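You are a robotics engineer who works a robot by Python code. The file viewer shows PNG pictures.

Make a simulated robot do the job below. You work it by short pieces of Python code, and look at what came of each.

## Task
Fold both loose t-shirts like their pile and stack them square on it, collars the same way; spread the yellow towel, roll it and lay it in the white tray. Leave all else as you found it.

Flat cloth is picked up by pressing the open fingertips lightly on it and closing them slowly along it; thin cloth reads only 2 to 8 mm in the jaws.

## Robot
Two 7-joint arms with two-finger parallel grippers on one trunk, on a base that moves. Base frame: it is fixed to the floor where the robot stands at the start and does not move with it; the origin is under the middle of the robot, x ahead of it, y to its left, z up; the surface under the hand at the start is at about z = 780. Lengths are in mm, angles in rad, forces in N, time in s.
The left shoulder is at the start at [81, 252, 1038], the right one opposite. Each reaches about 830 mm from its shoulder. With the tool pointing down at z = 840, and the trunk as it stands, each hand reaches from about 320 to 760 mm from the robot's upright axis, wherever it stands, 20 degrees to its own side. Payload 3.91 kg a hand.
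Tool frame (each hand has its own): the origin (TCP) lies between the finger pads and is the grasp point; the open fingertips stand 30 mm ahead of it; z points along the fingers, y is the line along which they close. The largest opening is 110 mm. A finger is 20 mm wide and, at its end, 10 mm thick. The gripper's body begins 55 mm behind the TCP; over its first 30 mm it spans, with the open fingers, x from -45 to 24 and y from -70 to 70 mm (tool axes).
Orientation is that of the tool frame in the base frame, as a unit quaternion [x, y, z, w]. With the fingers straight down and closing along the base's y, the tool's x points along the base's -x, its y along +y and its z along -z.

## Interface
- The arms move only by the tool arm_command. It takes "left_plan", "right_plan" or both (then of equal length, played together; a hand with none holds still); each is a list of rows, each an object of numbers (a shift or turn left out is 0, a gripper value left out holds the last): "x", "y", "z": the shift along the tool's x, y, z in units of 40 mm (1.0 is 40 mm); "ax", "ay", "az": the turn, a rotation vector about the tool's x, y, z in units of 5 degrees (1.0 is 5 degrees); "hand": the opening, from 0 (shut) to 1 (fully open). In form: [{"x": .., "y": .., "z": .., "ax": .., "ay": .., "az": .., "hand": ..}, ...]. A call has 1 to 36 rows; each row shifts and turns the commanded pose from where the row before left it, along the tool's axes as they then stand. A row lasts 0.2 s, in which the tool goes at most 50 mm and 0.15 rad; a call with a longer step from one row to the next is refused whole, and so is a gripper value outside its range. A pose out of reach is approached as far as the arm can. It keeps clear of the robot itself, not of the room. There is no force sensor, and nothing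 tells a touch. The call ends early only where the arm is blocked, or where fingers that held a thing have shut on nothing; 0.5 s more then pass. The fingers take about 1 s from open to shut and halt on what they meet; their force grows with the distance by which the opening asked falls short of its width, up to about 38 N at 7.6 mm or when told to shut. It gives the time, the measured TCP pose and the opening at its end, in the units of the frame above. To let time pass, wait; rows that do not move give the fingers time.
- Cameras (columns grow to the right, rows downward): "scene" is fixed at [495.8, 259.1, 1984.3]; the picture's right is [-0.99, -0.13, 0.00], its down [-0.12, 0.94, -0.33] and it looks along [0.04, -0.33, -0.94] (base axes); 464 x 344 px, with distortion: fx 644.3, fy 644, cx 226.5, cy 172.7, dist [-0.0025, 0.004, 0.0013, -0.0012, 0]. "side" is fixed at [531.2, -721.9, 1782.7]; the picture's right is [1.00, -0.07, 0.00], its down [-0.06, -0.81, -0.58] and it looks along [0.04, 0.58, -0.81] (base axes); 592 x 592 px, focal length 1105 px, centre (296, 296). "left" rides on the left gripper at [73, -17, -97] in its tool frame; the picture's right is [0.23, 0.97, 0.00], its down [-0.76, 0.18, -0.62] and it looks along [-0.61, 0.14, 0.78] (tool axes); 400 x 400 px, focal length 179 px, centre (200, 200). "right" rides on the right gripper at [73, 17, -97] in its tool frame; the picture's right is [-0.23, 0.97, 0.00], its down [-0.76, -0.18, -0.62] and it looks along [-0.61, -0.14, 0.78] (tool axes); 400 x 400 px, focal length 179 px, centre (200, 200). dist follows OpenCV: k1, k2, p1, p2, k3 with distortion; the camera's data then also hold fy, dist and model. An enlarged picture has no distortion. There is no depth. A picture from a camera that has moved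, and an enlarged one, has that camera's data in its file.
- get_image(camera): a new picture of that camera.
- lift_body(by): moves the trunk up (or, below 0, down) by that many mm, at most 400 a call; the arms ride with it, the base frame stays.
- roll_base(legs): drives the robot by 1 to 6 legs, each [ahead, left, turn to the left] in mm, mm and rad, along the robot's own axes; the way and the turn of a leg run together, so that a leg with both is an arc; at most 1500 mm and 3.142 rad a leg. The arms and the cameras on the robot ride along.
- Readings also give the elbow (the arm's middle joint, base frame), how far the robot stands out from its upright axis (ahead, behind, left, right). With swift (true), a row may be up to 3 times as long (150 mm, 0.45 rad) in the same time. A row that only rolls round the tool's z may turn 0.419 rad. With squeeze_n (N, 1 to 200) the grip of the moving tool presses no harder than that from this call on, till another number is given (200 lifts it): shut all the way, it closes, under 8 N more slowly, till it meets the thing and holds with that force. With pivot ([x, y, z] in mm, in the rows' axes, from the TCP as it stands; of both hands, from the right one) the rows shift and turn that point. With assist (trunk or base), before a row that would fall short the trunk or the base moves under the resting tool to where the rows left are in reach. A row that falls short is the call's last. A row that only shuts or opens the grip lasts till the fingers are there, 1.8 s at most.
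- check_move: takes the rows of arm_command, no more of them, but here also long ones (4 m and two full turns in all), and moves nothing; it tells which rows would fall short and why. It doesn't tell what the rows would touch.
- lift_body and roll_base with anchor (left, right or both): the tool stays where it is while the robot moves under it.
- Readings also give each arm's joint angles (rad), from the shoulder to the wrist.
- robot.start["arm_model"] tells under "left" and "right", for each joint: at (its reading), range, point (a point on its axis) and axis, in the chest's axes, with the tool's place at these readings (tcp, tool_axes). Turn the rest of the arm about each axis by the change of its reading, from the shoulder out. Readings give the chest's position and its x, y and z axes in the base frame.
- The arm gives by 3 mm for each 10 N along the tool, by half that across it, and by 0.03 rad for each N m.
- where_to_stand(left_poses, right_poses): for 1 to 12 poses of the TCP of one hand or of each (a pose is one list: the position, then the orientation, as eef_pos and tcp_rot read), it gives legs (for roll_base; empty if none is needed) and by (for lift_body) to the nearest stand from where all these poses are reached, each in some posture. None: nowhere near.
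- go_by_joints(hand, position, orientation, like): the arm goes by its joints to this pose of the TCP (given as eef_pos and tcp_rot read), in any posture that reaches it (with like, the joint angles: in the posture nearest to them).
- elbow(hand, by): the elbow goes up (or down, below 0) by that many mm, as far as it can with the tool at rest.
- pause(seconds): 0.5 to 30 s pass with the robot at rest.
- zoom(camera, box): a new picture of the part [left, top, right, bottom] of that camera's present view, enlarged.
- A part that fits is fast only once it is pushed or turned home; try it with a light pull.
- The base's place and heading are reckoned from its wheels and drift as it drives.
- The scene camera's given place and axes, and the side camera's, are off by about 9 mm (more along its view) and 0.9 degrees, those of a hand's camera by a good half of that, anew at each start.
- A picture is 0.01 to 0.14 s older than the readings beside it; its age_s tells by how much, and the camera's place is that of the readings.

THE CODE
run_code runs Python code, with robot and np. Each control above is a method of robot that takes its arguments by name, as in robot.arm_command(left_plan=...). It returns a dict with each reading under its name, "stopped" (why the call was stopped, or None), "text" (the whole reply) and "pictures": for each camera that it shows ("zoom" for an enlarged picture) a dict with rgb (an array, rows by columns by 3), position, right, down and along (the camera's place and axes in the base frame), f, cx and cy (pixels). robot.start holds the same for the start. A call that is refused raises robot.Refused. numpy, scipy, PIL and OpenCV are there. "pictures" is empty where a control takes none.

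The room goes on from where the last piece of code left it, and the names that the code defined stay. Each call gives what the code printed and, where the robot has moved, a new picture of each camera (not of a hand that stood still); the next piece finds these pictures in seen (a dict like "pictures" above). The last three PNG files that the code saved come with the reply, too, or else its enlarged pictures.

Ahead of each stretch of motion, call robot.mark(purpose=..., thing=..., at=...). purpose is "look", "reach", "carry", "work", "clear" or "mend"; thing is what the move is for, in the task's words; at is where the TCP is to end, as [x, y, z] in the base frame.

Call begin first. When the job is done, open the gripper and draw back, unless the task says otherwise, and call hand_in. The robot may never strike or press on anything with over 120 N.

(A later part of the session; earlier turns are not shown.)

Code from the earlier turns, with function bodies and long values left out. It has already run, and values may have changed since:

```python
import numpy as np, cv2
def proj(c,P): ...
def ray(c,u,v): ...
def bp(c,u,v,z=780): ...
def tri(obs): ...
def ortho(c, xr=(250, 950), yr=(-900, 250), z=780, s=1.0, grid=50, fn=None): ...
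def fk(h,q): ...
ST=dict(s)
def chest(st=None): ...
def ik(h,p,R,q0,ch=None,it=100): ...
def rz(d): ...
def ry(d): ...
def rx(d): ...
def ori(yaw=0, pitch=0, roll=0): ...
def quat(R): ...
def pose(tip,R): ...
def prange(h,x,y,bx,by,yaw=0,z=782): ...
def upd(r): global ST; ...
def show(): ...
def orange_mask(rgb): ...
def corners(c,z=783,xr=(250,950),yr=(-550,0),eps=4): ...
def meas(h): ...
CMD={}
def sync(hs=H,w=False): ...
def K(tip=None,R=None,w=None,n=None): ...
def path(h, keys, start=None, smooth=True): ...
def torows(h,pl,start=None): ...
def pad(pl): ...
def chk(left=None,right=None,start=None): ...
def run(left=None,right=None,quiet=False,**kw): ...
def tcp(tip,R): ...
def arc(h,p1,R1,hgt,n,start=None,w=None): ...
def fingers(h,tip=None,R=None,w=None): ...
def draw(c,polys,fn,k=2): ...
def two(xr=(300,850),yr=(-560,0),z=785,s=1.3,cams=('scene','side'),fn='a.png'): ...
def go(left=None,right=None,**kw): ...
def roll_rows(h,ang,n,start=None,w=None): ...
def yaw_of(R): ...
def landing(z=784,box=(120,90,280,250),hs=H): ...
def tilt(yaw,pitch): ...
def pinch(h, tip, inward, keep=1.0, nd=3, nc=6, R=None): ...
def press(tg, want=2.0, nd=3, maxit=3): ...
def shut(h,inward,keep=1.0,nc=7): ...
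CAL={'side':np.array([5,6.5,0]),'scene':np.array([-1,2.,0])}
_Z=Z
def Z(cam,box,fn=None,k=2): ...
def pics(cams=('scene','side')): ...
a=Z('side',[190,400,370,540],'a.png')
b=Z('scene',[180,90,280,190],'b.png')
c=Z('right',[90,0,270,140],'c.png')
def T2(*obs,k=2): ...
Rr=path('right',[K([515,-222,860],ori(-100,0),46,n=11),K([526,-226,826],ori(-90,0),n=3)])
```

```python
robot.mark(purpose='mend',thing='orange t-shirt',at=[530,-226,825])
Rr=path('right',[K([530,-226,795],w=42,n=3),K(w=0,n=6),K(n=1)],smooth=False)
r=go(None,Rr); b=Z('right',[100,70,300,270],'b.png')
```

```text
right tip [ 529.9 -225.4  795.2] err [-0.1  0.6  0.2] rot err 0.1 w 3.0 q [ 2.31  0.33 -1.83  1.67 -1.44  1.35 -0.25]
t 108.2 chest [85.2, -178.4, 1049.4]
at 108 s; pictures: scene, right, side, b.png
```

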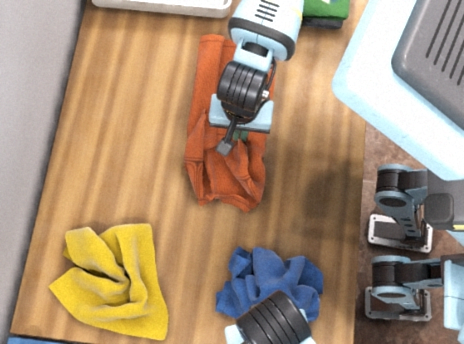

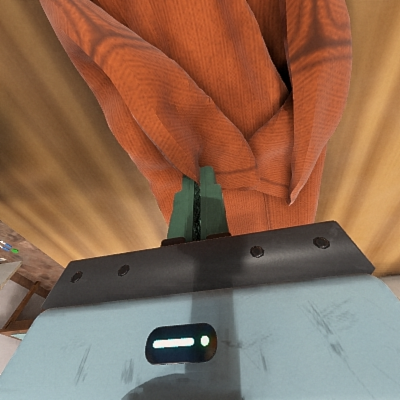

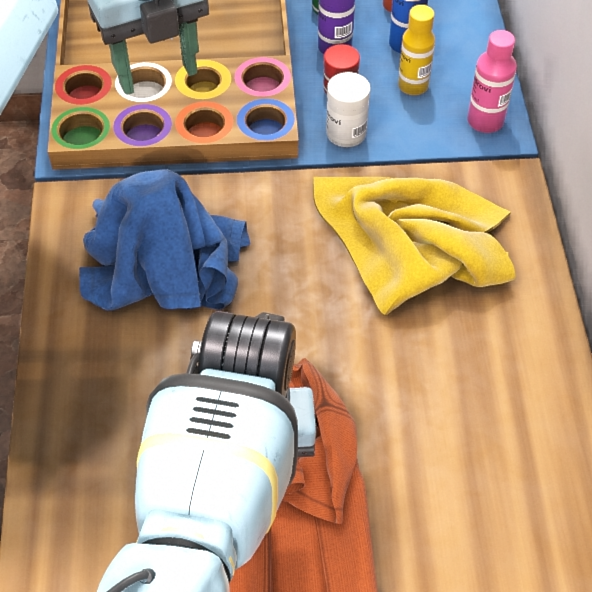

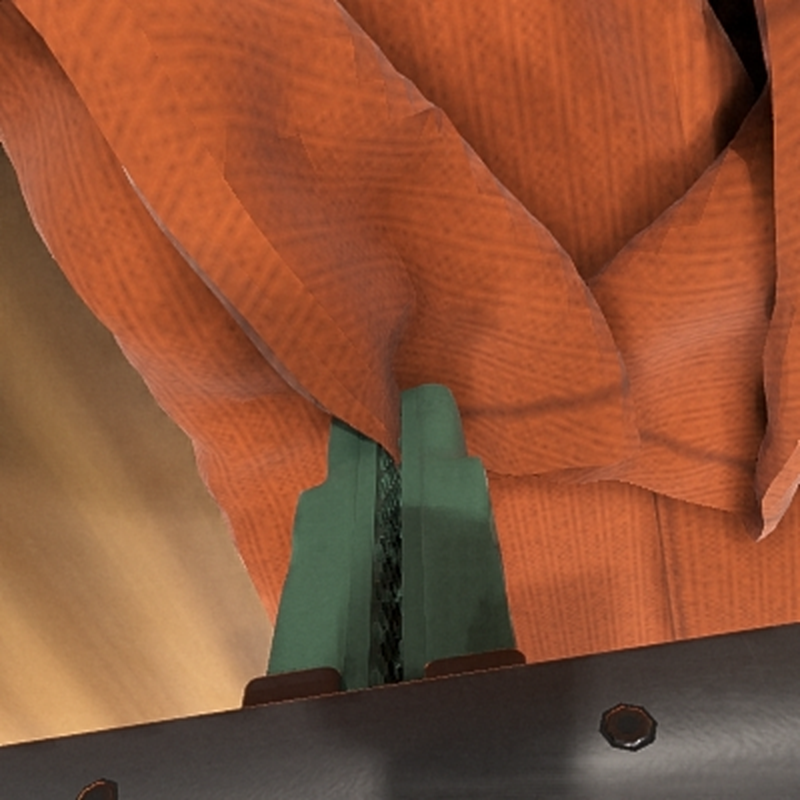

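```python
Rr=path('right',[K([495,-210,858],tilt(-105,-4),n=4),K([410,-180,852],tilt(-130,-12),n=5),K([348,-160,803],tilt(-150,-20),n=5)])
L=path('left',[K([560,20,950],ori(-75,0),40,n=8),K([625,-190,900],tilt(-85,0),34,n=9),K([610,-255,826],ori(-90,0),n=5)])
robot.mark(purpose='mend',thing='orange t-shirt',at=tcp(*Rr[-1][:2]))
r=go(L,Rr); landing(z=795,hs=['left'],box=(100,70,300,270)); two(fn='c.png'); b=Z('right',[0,0,400,400],'b.png')
```

```text
left tip [ 610.7 -254.5  825.7] err [ 0.7  0.5 -0.3] rot err 0.2 w 33.3 q [ 2.25 -0.18 -1.75  0.86  1.77 -1.49 -0.56]
right tip [ 347.3 -159.6  803.3] err [-0.7  0.4  0.3] rot err 0.1 w 3.0 q [ 2.37  0.16 -1.86  1.91 -1.09  1.24  1.06]
t 113.2 chest [85.0, -178.3, 1050.2]
at 113 s; pictures: scene, right, left, side, a.png, c.png, b.png
```

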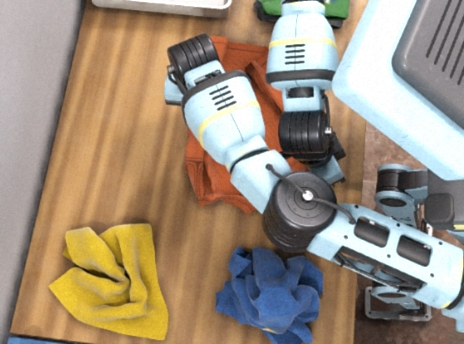

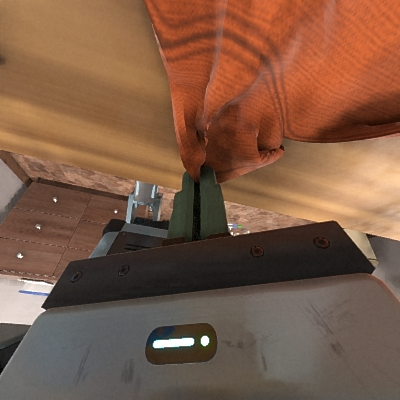

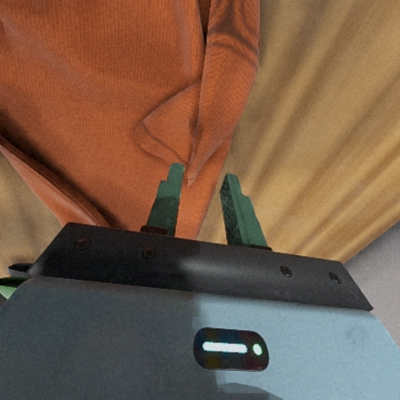

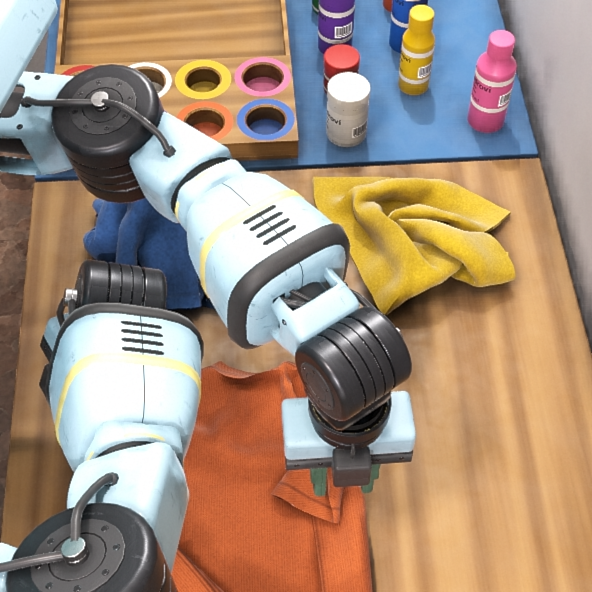

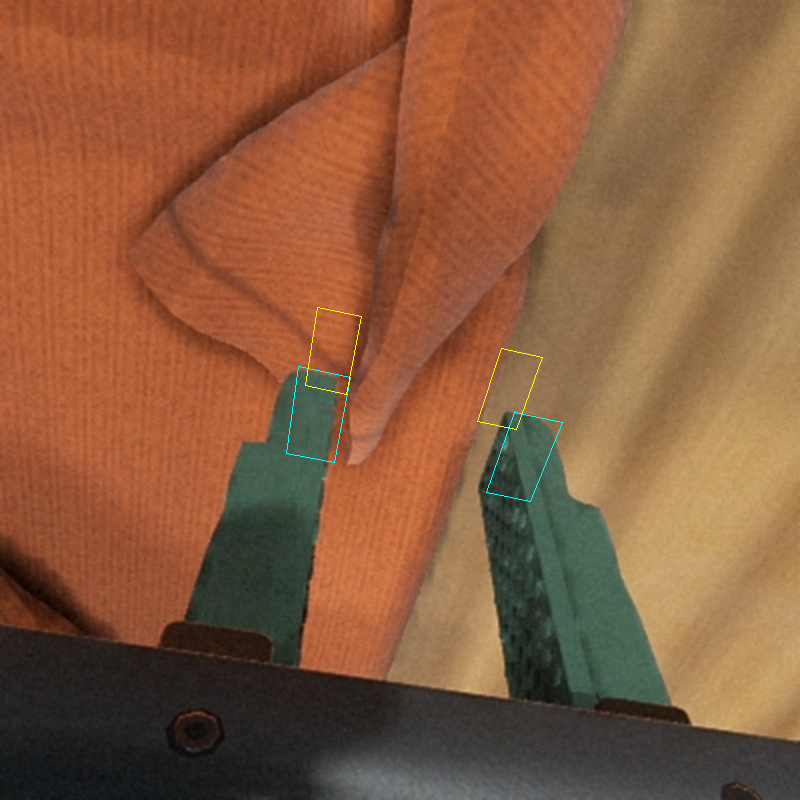

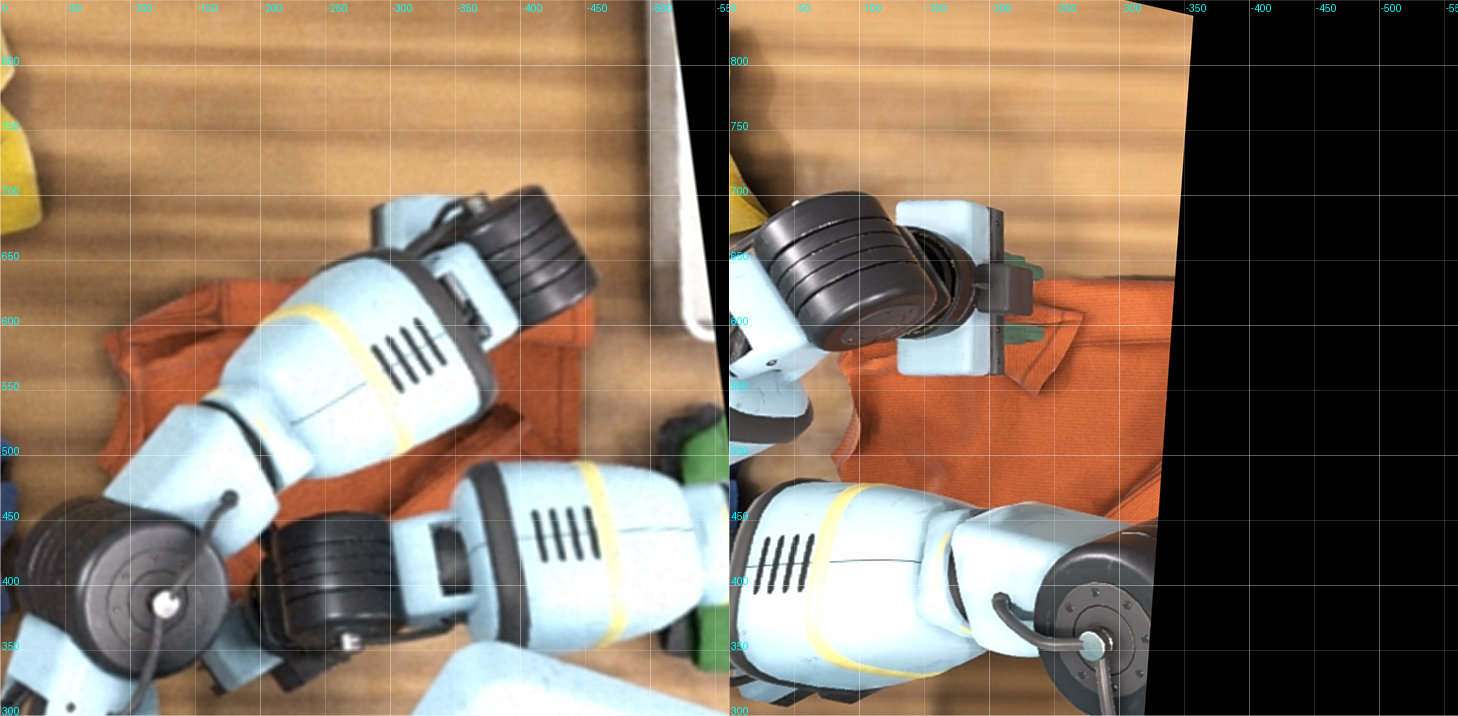

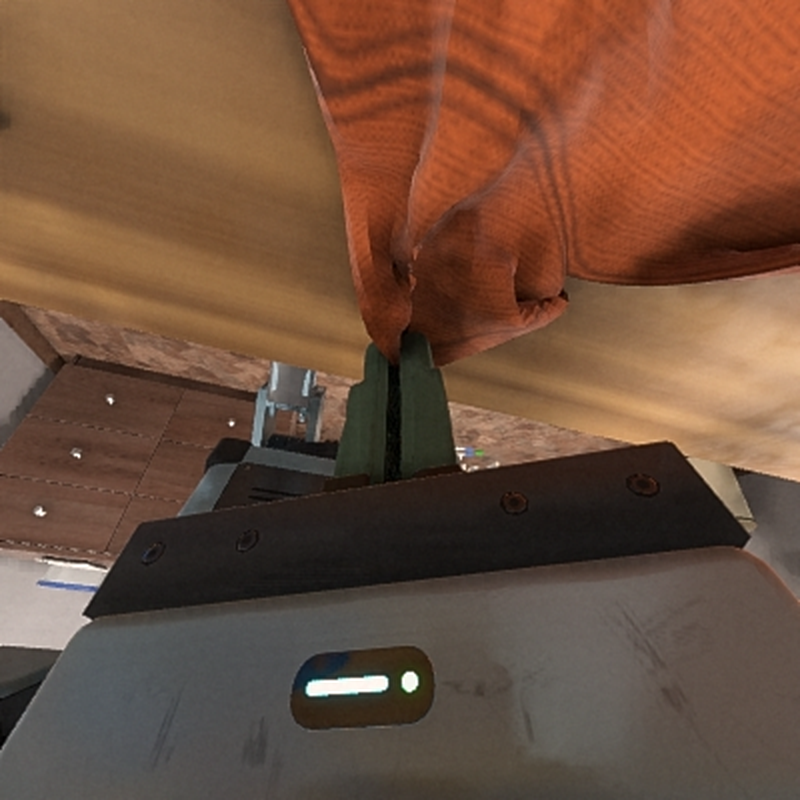

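```python
L=path('left',[K([602,-256,793],n=3),K(w=0,n=6),K(n=1)],smooth=False)
r=go(L,None); a=Z('left',[100,70,300,270],'a.png')
if ST['left_gripper_width']>1.2:
    L=path('left',[K([635,-225,862],tilt(-75,8),n=4),K([705,-185,852],tilt(-52,18),n=4),K([755,-150,803],tilt(-30,26),n=5)])
    Rr=path('right',[K(n=6),K([332,-150,798],tilt(-155,-20),n=7)])
    robot.mark(purpose='mend',thing='orange t-shirt',at=tcp(*L[-1][:2]))
    r=go(L,Rr); a=Z('left',[0,0,400,400],'a.png');two(fn='c.png'); b=Z('right',[0,0,400,400],'b.png')
```

```text
left tip [ 602.3 -255.3  793. ] err [0.3 0.7 0. ] rot err 0.2 w 2.2 q [ 2.22 -0.16 -1.8   0.91  1.77 -1.43 -0.52]
t 116.9 chest [85.1, -178.6, 1049.7]
left tip [ 754.7 -149.2  802.7] err [-0.3  0.8 -0.3] rot err 0.2 w 2.2 q [ 2.24  0.03 -1.91  0.91  1.46 -1.07  0.44]
right tip [ 331.4 -148.8  798.2] err [-0.6  1.2  0.2] rot err 0.2 w 3.0 q [ 2.37  0.12 -1.87  1.93 -1.09  1.2   1.2 ]
t 120.0 chest [85.0, -178.5, 1050.1]
at 120 s; pictures: scene, right, left, side, a.png, c.png, b.png
```

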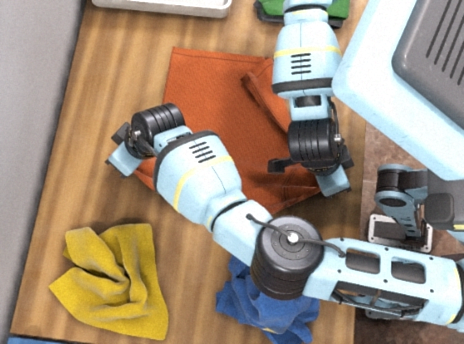

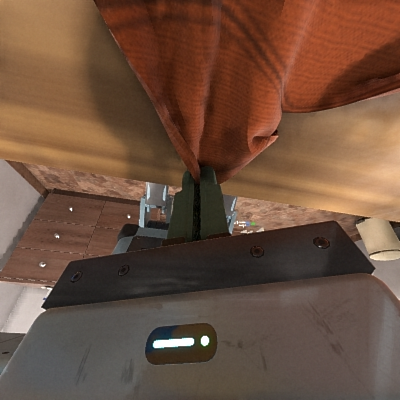

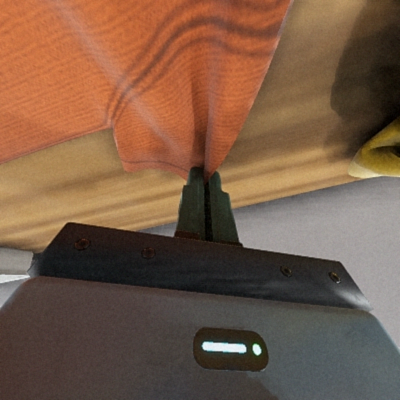

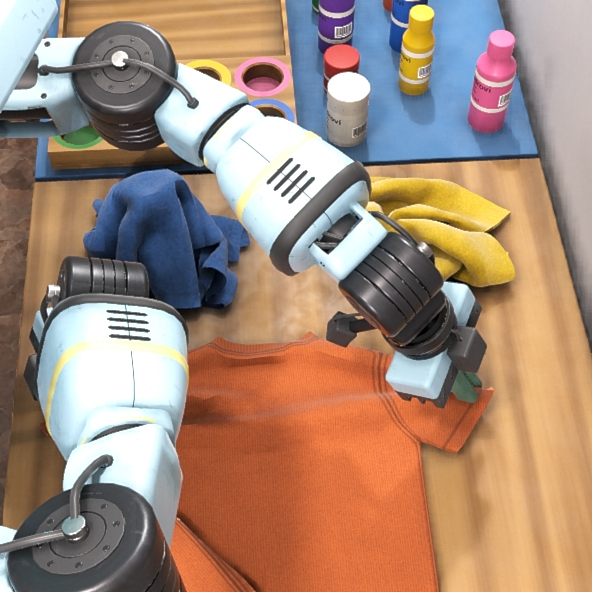

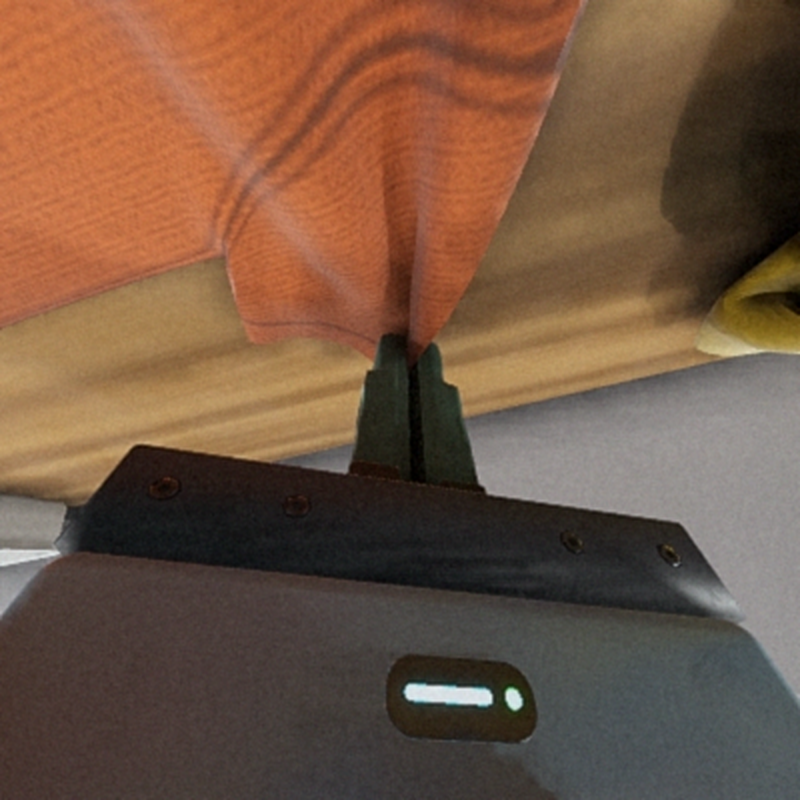

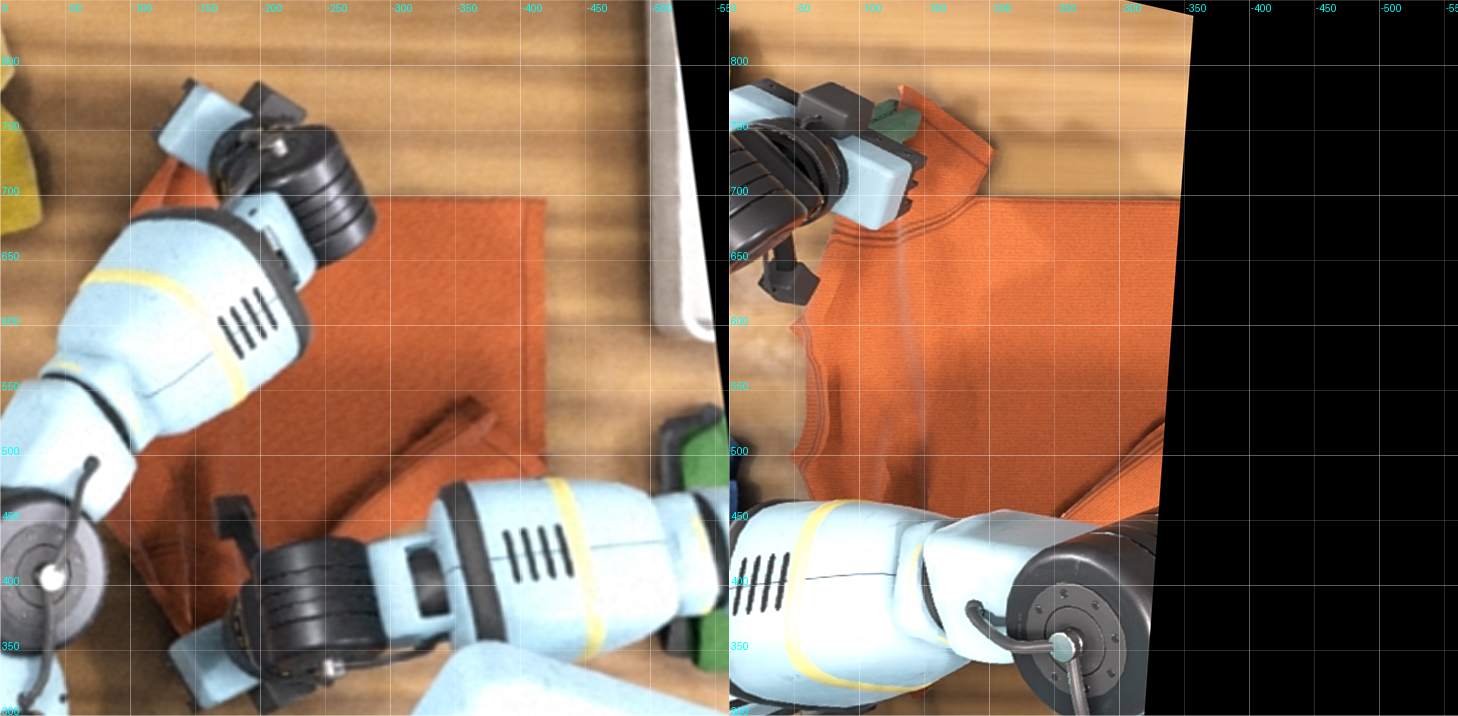

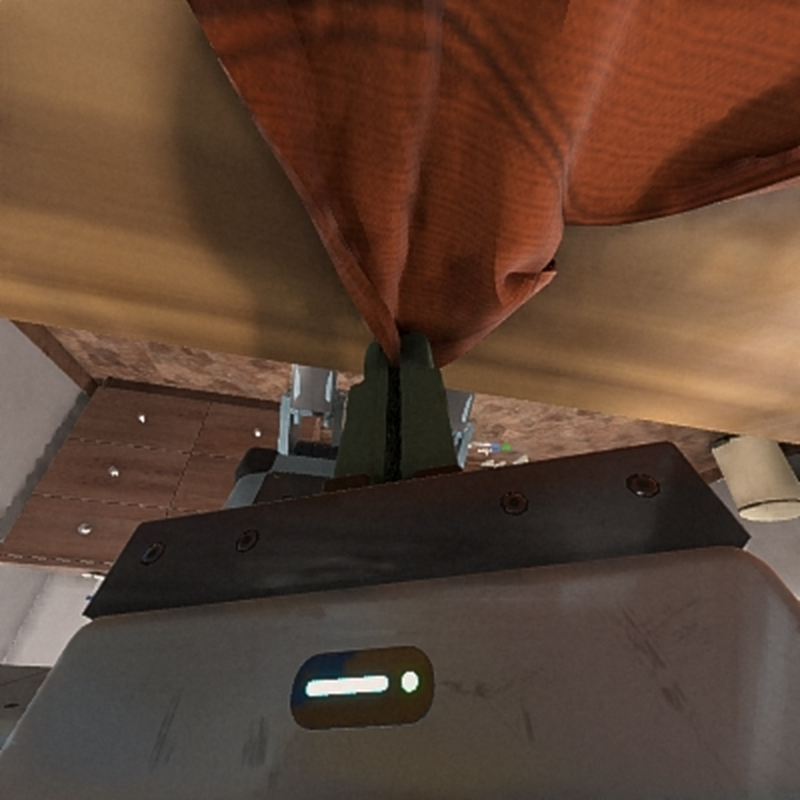

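```python
L=path('left',[K([753,-128,792],n=4)]); Rr=path('right',[K([335,-128,788],n=4)])
r=go(L,Rr); a=Z('side',[150,300,440,590],'a.png');two(fn='c.png',yr=(-500,60)); b=Z('left',[0,0,400,400],'b.png')
```

```text
left tip [ 752.5 -127.4  791.6] err [-0.5  0.6 -0.4] rot err 0.3 w 2.2 q [ 2.24  0.09 -1.94  0.98  1.46 -1.03  0.47]
right tip [ 334.3 -127.6  787.8] err [-0.7  0.4 -0.2] rot err 0.2 w 3.0 q [ 2.34  0.06 -1.88  1.85 -1.1   1.19  1.19]
t 121.5 chest [84.7, -178.7, 1051.0]
at 122 s; pictures: scene, right, left, side, a.png, c.png, b.png
```

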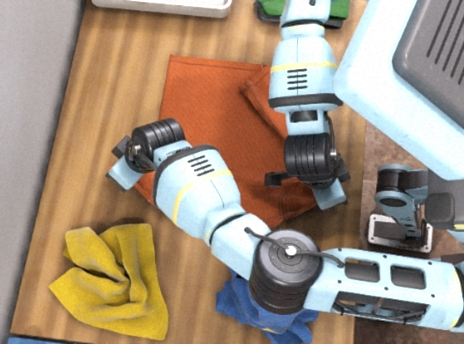

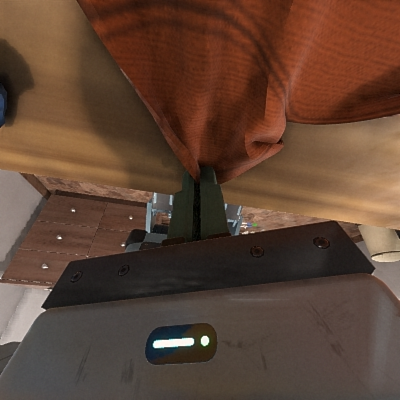

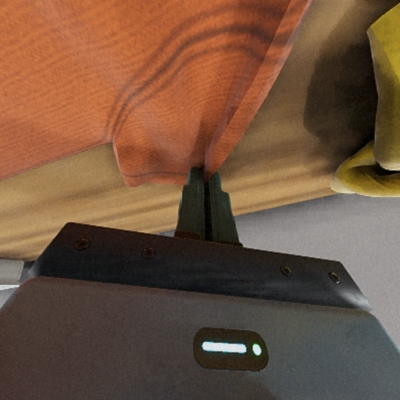

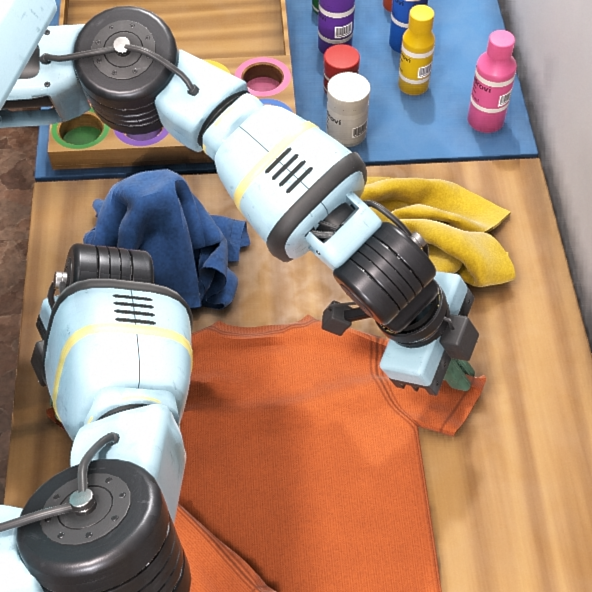

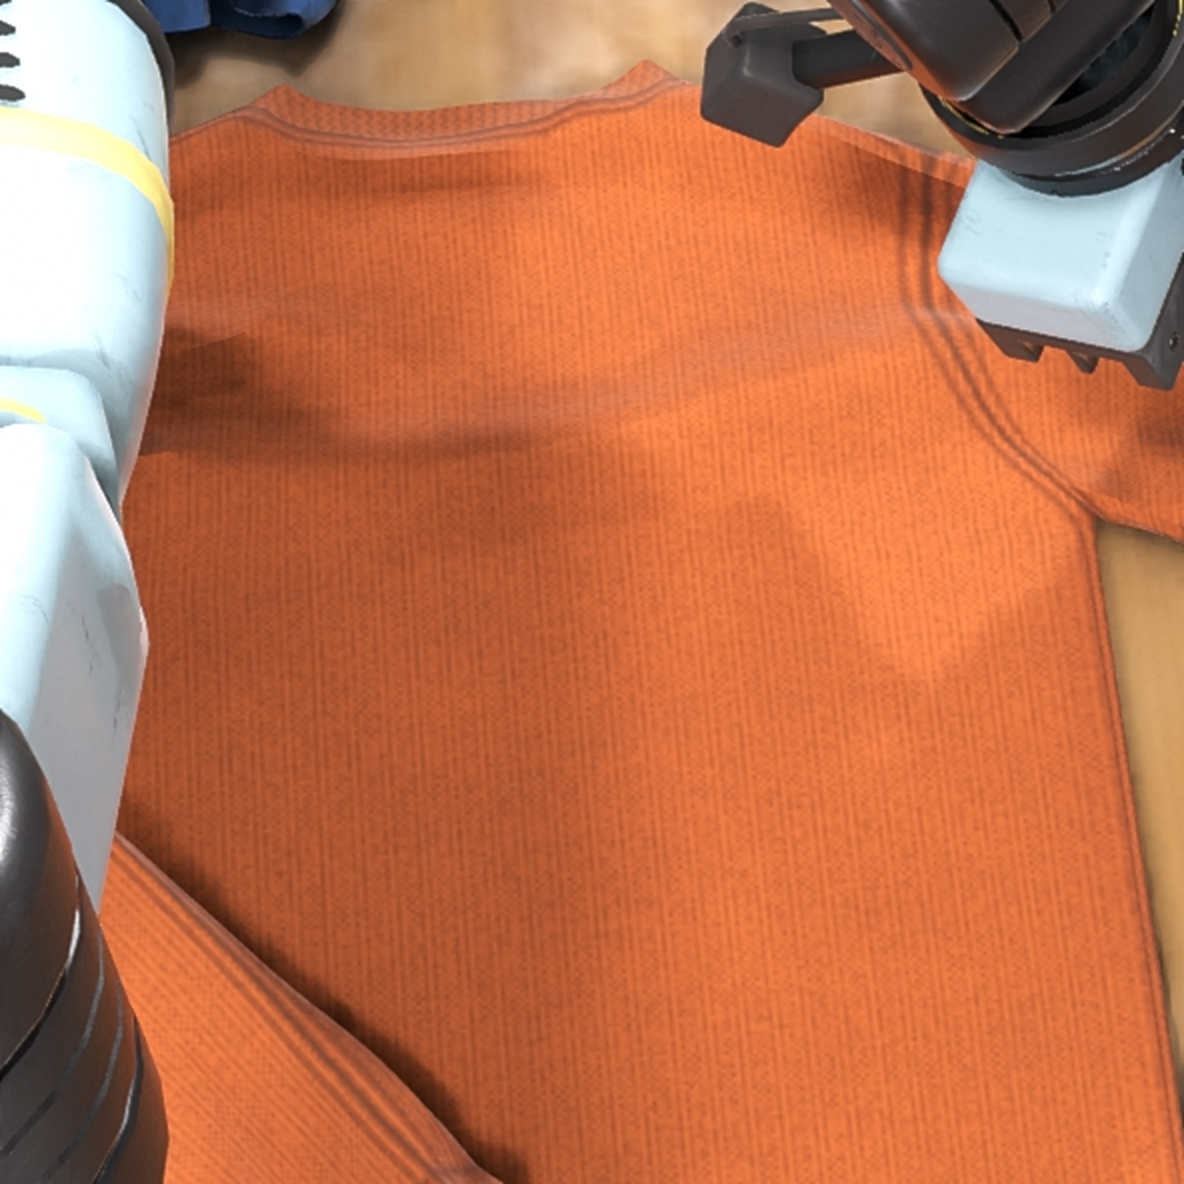

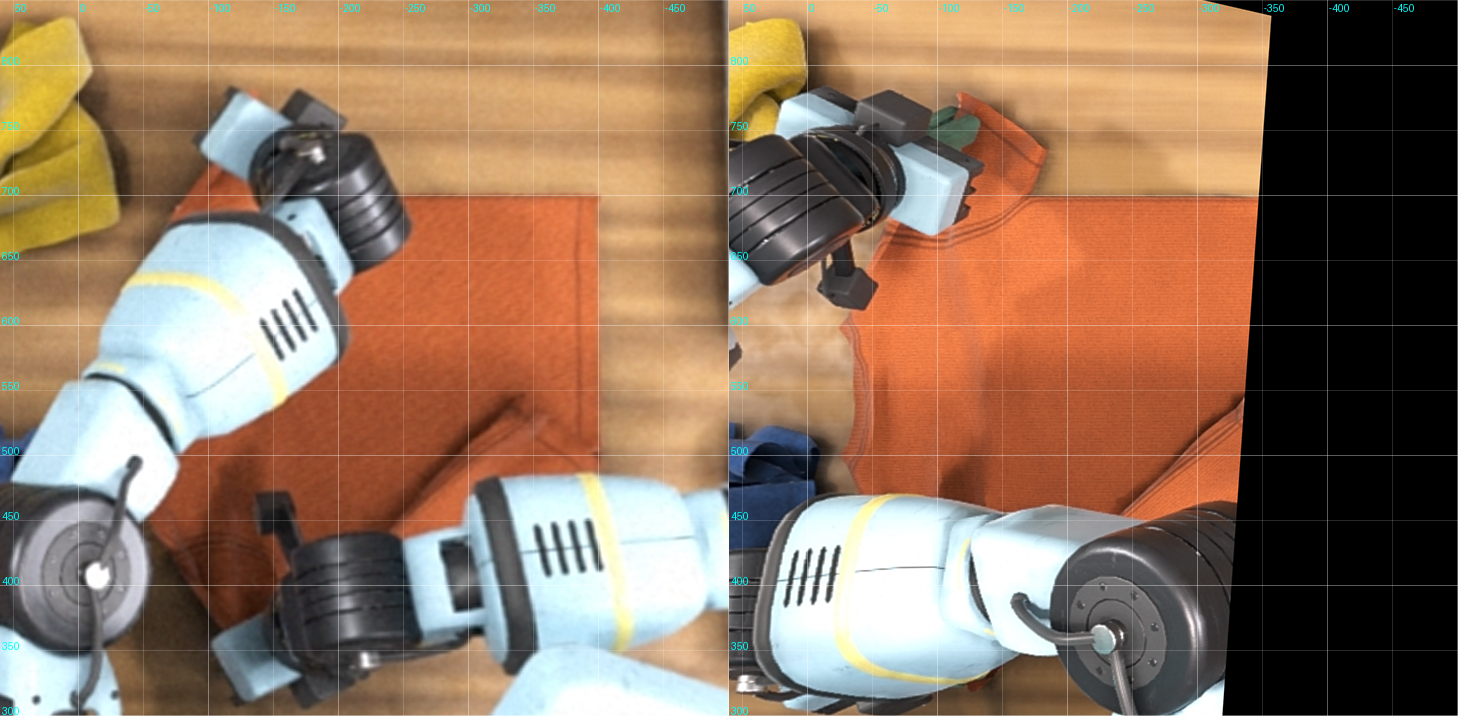

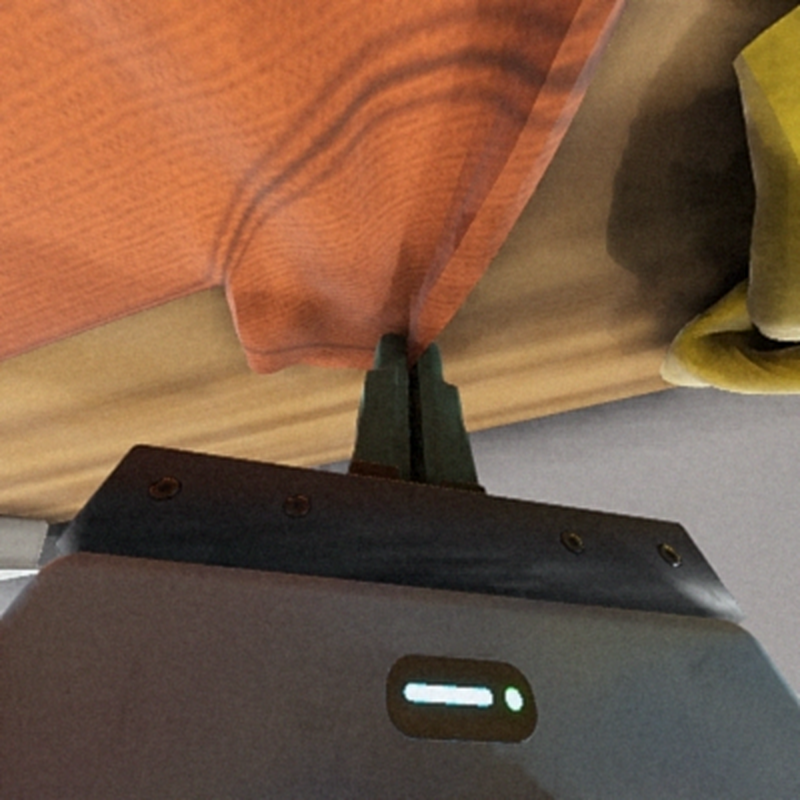

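```python
print(ST['left_elbow'],ST['right_elbow'])
for pit,rl in [(0,0),(20,0),(25,12),(15,25)]:
    Rr=arc('right',[578,-126,806],rx(rl)@tilt(-35,pit),105,20)
    _=chk(path('left',[K(n=20)]),Rr)
```

```text
[434.0, 77.0, 1057.2] [432.8, -418.8, 1093.0]
check: right hand would fall short: row 10, 11, 12, 13 (row 10: the arm would meet the other arm; short by 14.0 mm and 0.105 rad; the last pose is in reach with the trunk moved by -150.0 mm; with assist the robot looks for a place from which the rows are in reach)
check: right hand would fall short: row 11, 12 (row 11: the arm would meet the other arm; short by 13.0 mm and 0.105 rad; another posture of the arm reaches the last pose; with assist the robot looks for a place from which the rows are in reach)
check: every row is in reach
check: every row is in reach
at 122 s; pictures: scene, side
```

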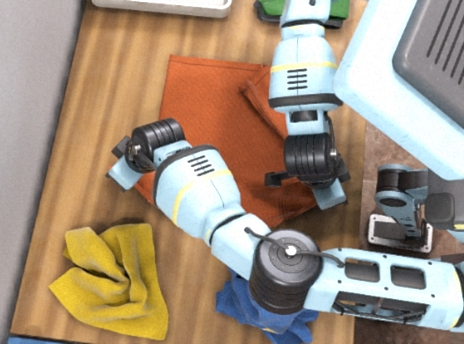

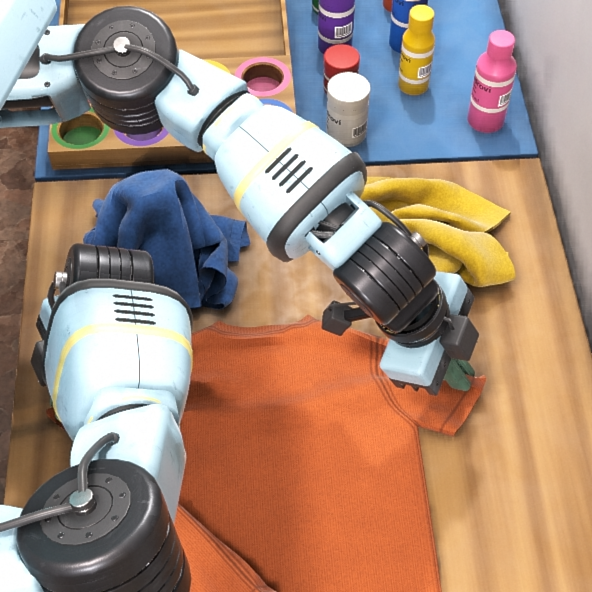

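```python
Rr=arc('right',[570,-126,806],rx(12)@tilt(-35,25),102,20)
robot.mark(purpose='work',thing='orange t-shirt',at=tcp(*Rr[-1][:2]))
r=go(path('left',[K(n=20)]),Rr); a=Z('left',[0,0,400,400],'a.png');two(fn='c.png',yr=(-500,60)); b=Z('right',[0,0,400,400],'b.png')
```

```text
left tip [ 753.  -127.2  791.9] err [ 0.   0.8 -0.1] rot err 0.3 w 2.2 q [ 2.25  0.09 -1.94  0.98  1.46 -1.04  0.46]
right tip [ 568.9 -124.7  806.2] err [-1.1  1.3  0.2] rot err 0.5 w 3.0 q [ 2.37  0.17 -1.92  1.75 -1.91  1.06 -0.76]
t 126.0 chest [85.2, -178.3, 1049.2]
at 126 s; pictures: scene, right, side, a.png, c.png, b.png
```

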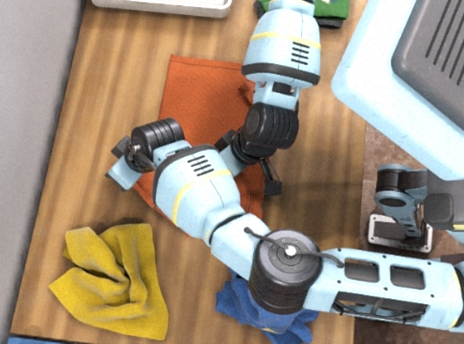

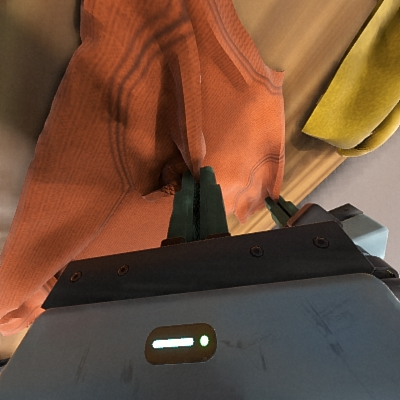

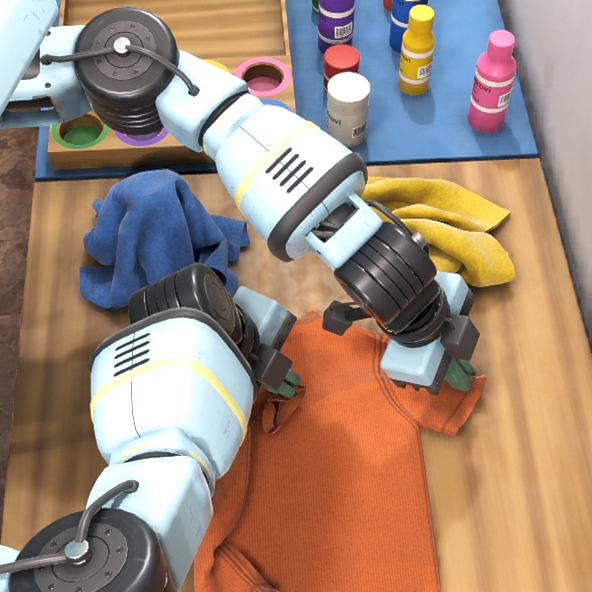

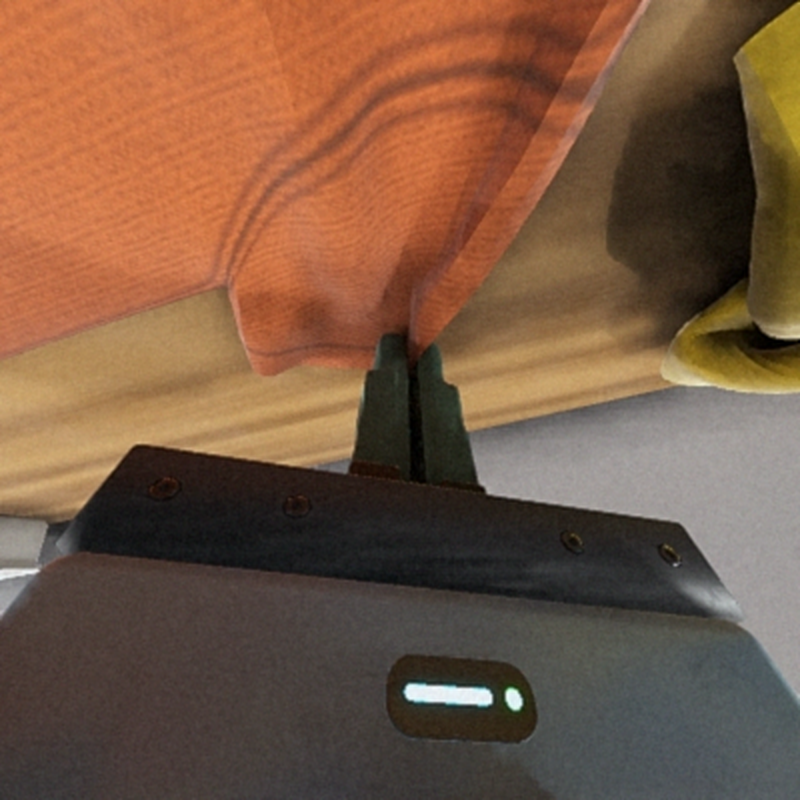

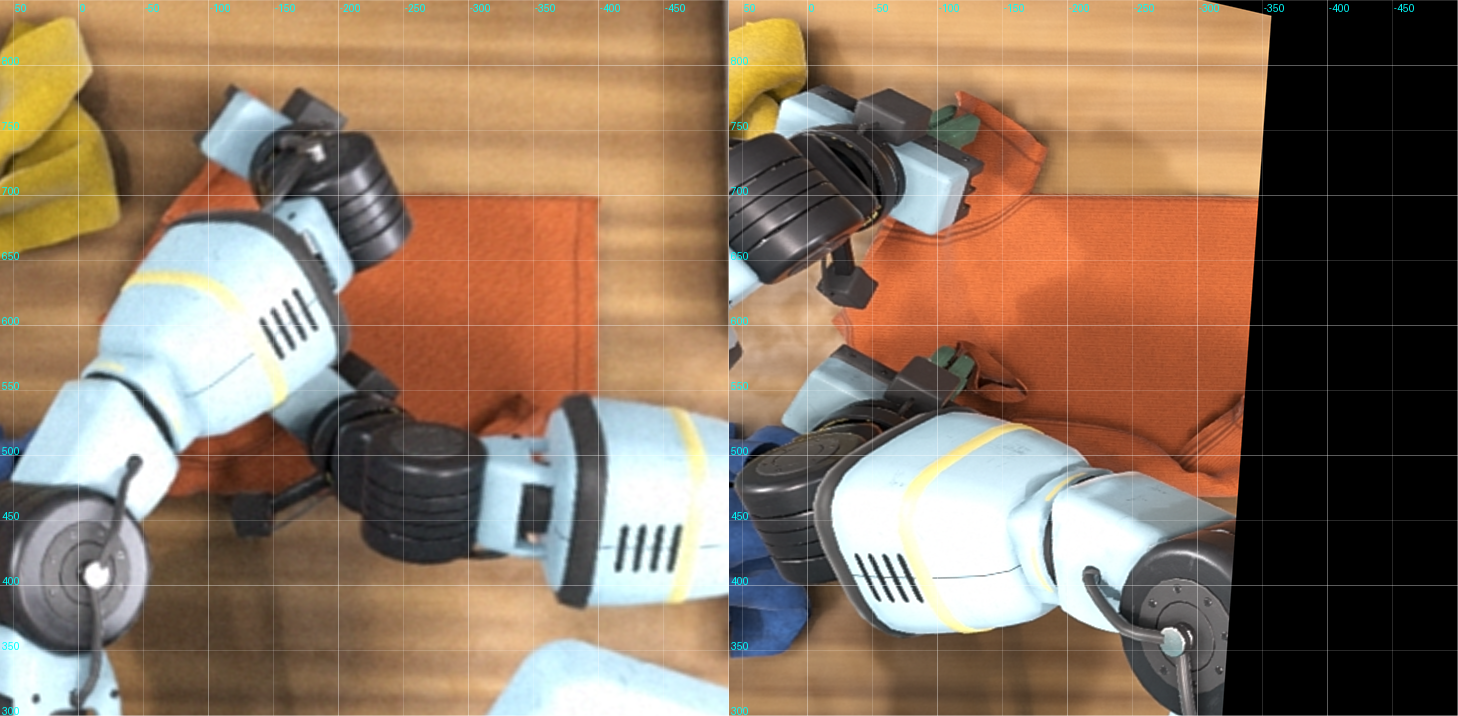

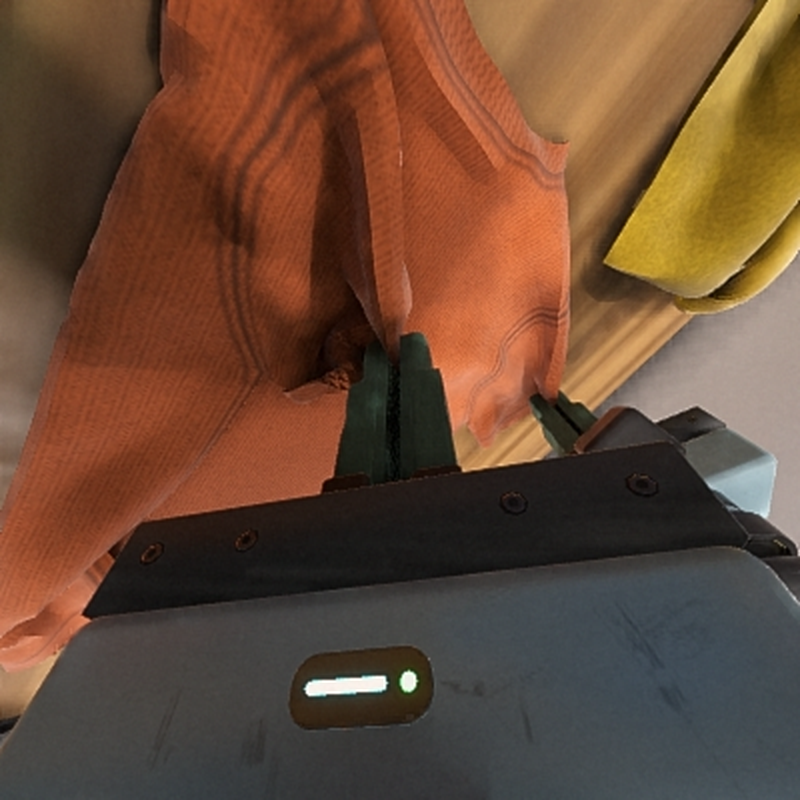

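```python
R0=CMD['right'][1]; p=np.array([577,-116,803.])
Rr=path('right',[K(p,n=2),K(w=22,n=3),K(p-40*R0[:,2]+[0,4,4],n=3),K([500,-380,880],ori(-60,0),34,n=10)],smooth=False)
robot.mark(purpose='clear',thing='orange t-shirt',at=tcp(*Rr[-1][:2]))
r=go(None,Rr); a=Z('scene',[200,30,320,120],'a.png');two(fn='c.png',yr=(-500,60)); b=Z('right',[0,0,400,400],'b.png')
```

```text
right tip [ 499.7 -379.5  880. ] err [-0.3  0.5  0. ] rot err 0.4 w 33.7 q [ 2.55  0.79 -1.87  1.97 -1.32  1.45 -0.97]
t 135.1 chest [85.2, -178.2, 1049.7]
at 135 s; pictures: scene, right, side, a.png, c.png, b.png
```

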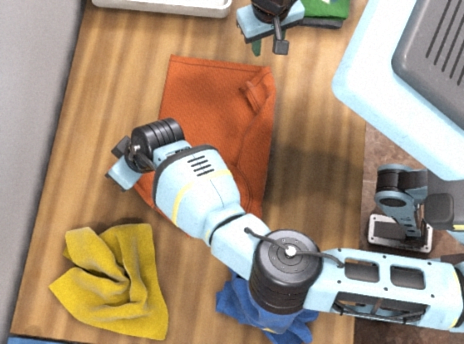

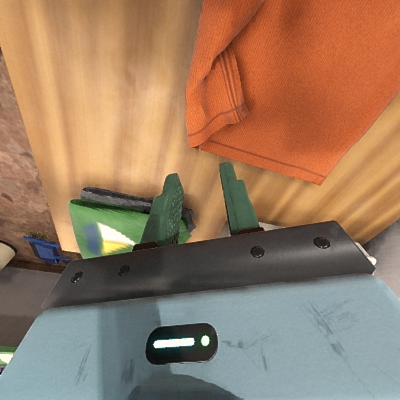

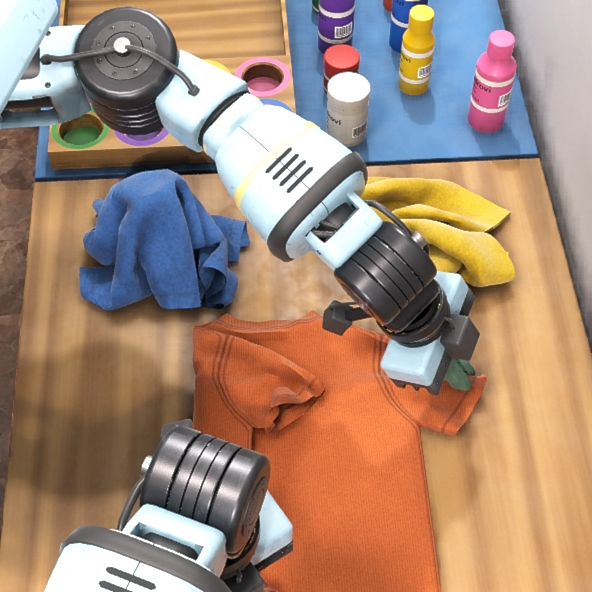

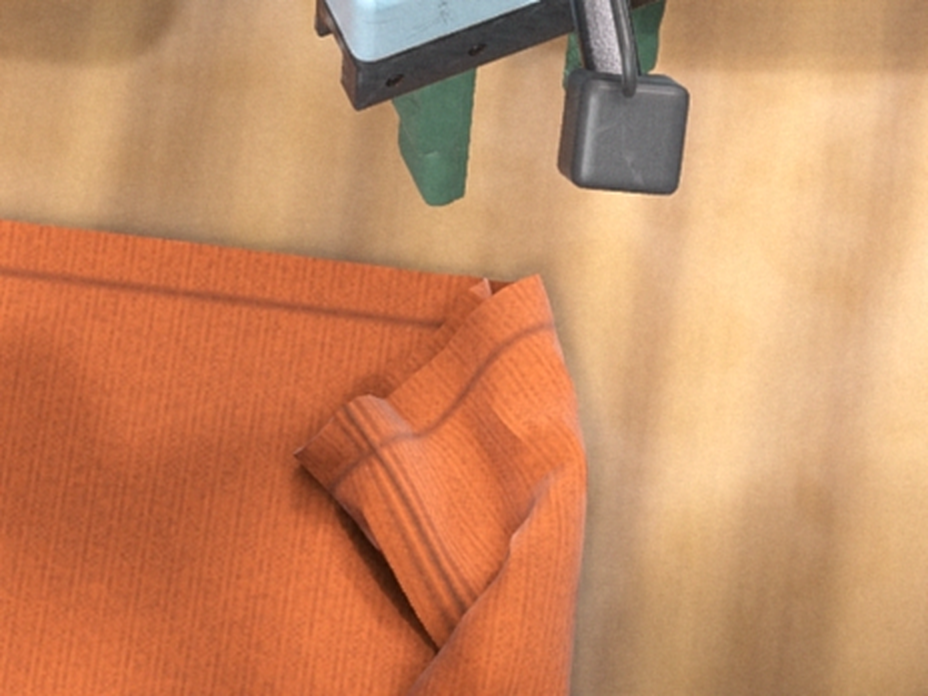

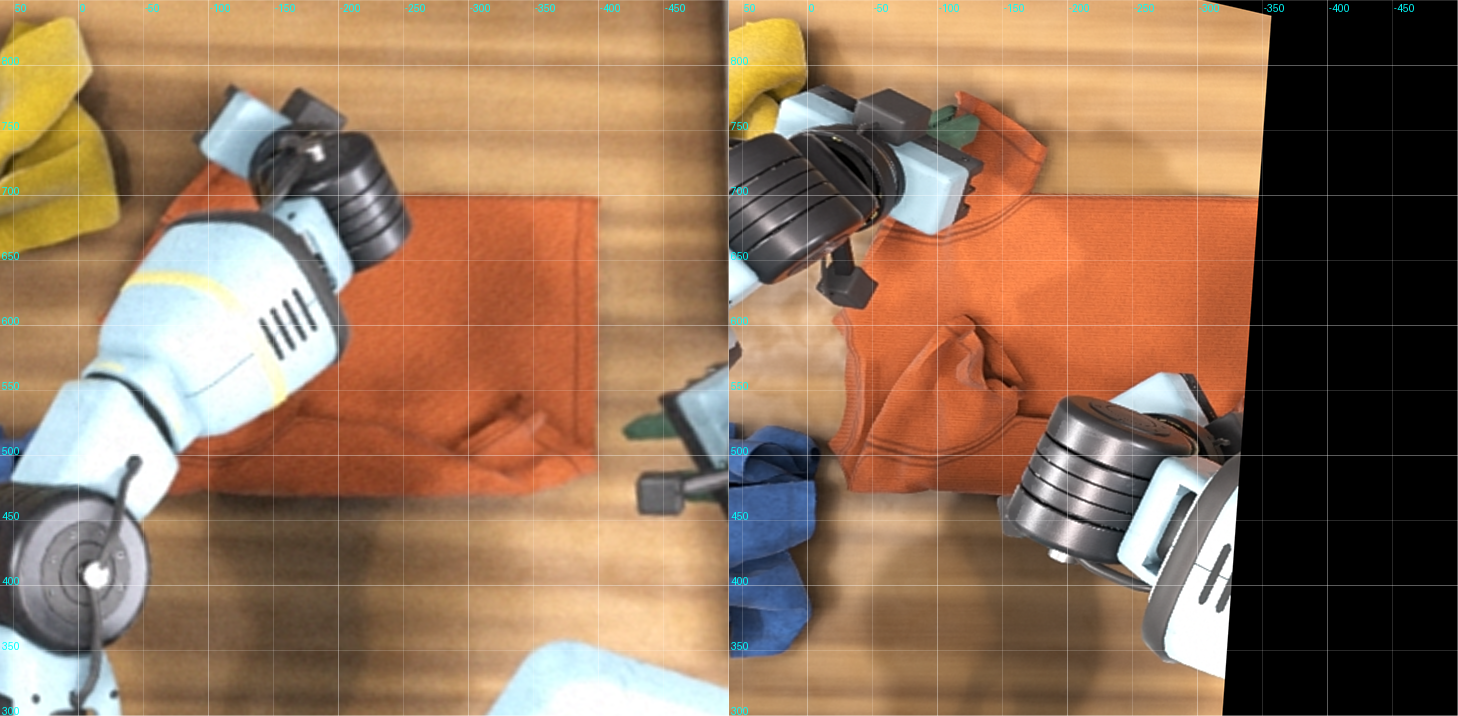

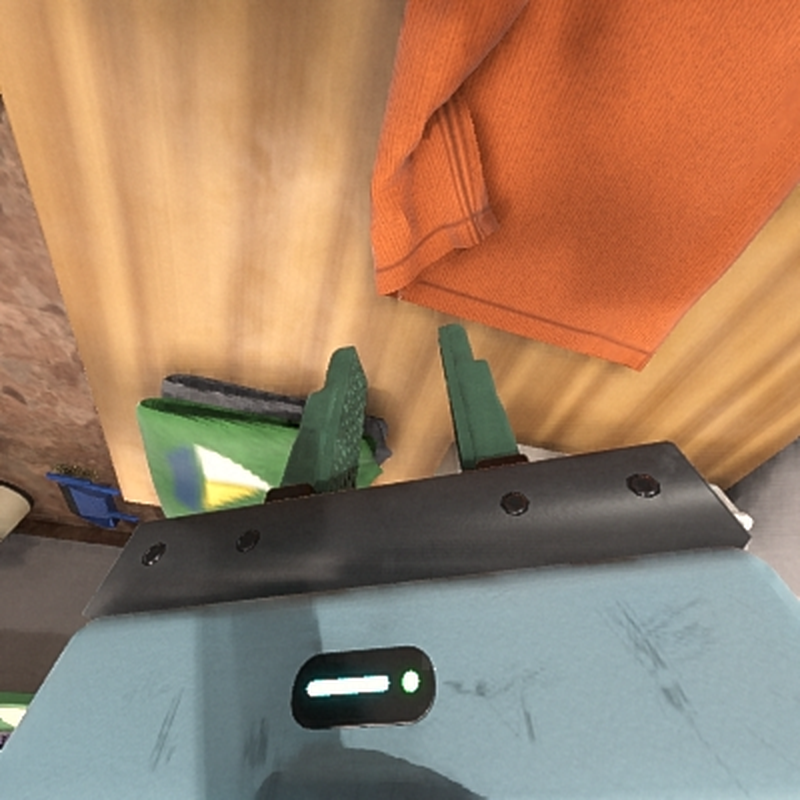

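```python
b=Z('right',[170,30,270,160],'b.png')
print(b['rgb'].shape)
b0=pics(['right'])['right']
print('seam end',T2((a,(355,399)),(b0,(480,238))))
print('seam hemline',T2((a,(385,443)),(b0,(468,213))))
print('inner corner',T2((a,(295,455)),(b0,(497,224))))
print('kink',T2((a,(455,625)),(b0,(447,103))))
print('far hem corner',bp(b0,640/2,370/2,779),'fold corner',T2((a,(540,277)),(b0,(382,294))))
```

```text
(400, 400, 3)
seam end (array([ 532., -344.,  810.]), np.float64(1.5))
seam hemline (array([ 523., -335.,  804.]), np.float64(1.5))
inner corner (array([ 547., -339.,  782.]), np.float64(2.2))
kink (array([ 499., -296.,  781.]), np.float64(1.6))
far hem corner [ 696.20303752 -398.80707593  779.        ] fold corner (array([ 489., -385.,  814.]), np.float64(0.5))
at 135 s; pictures: b.png
```

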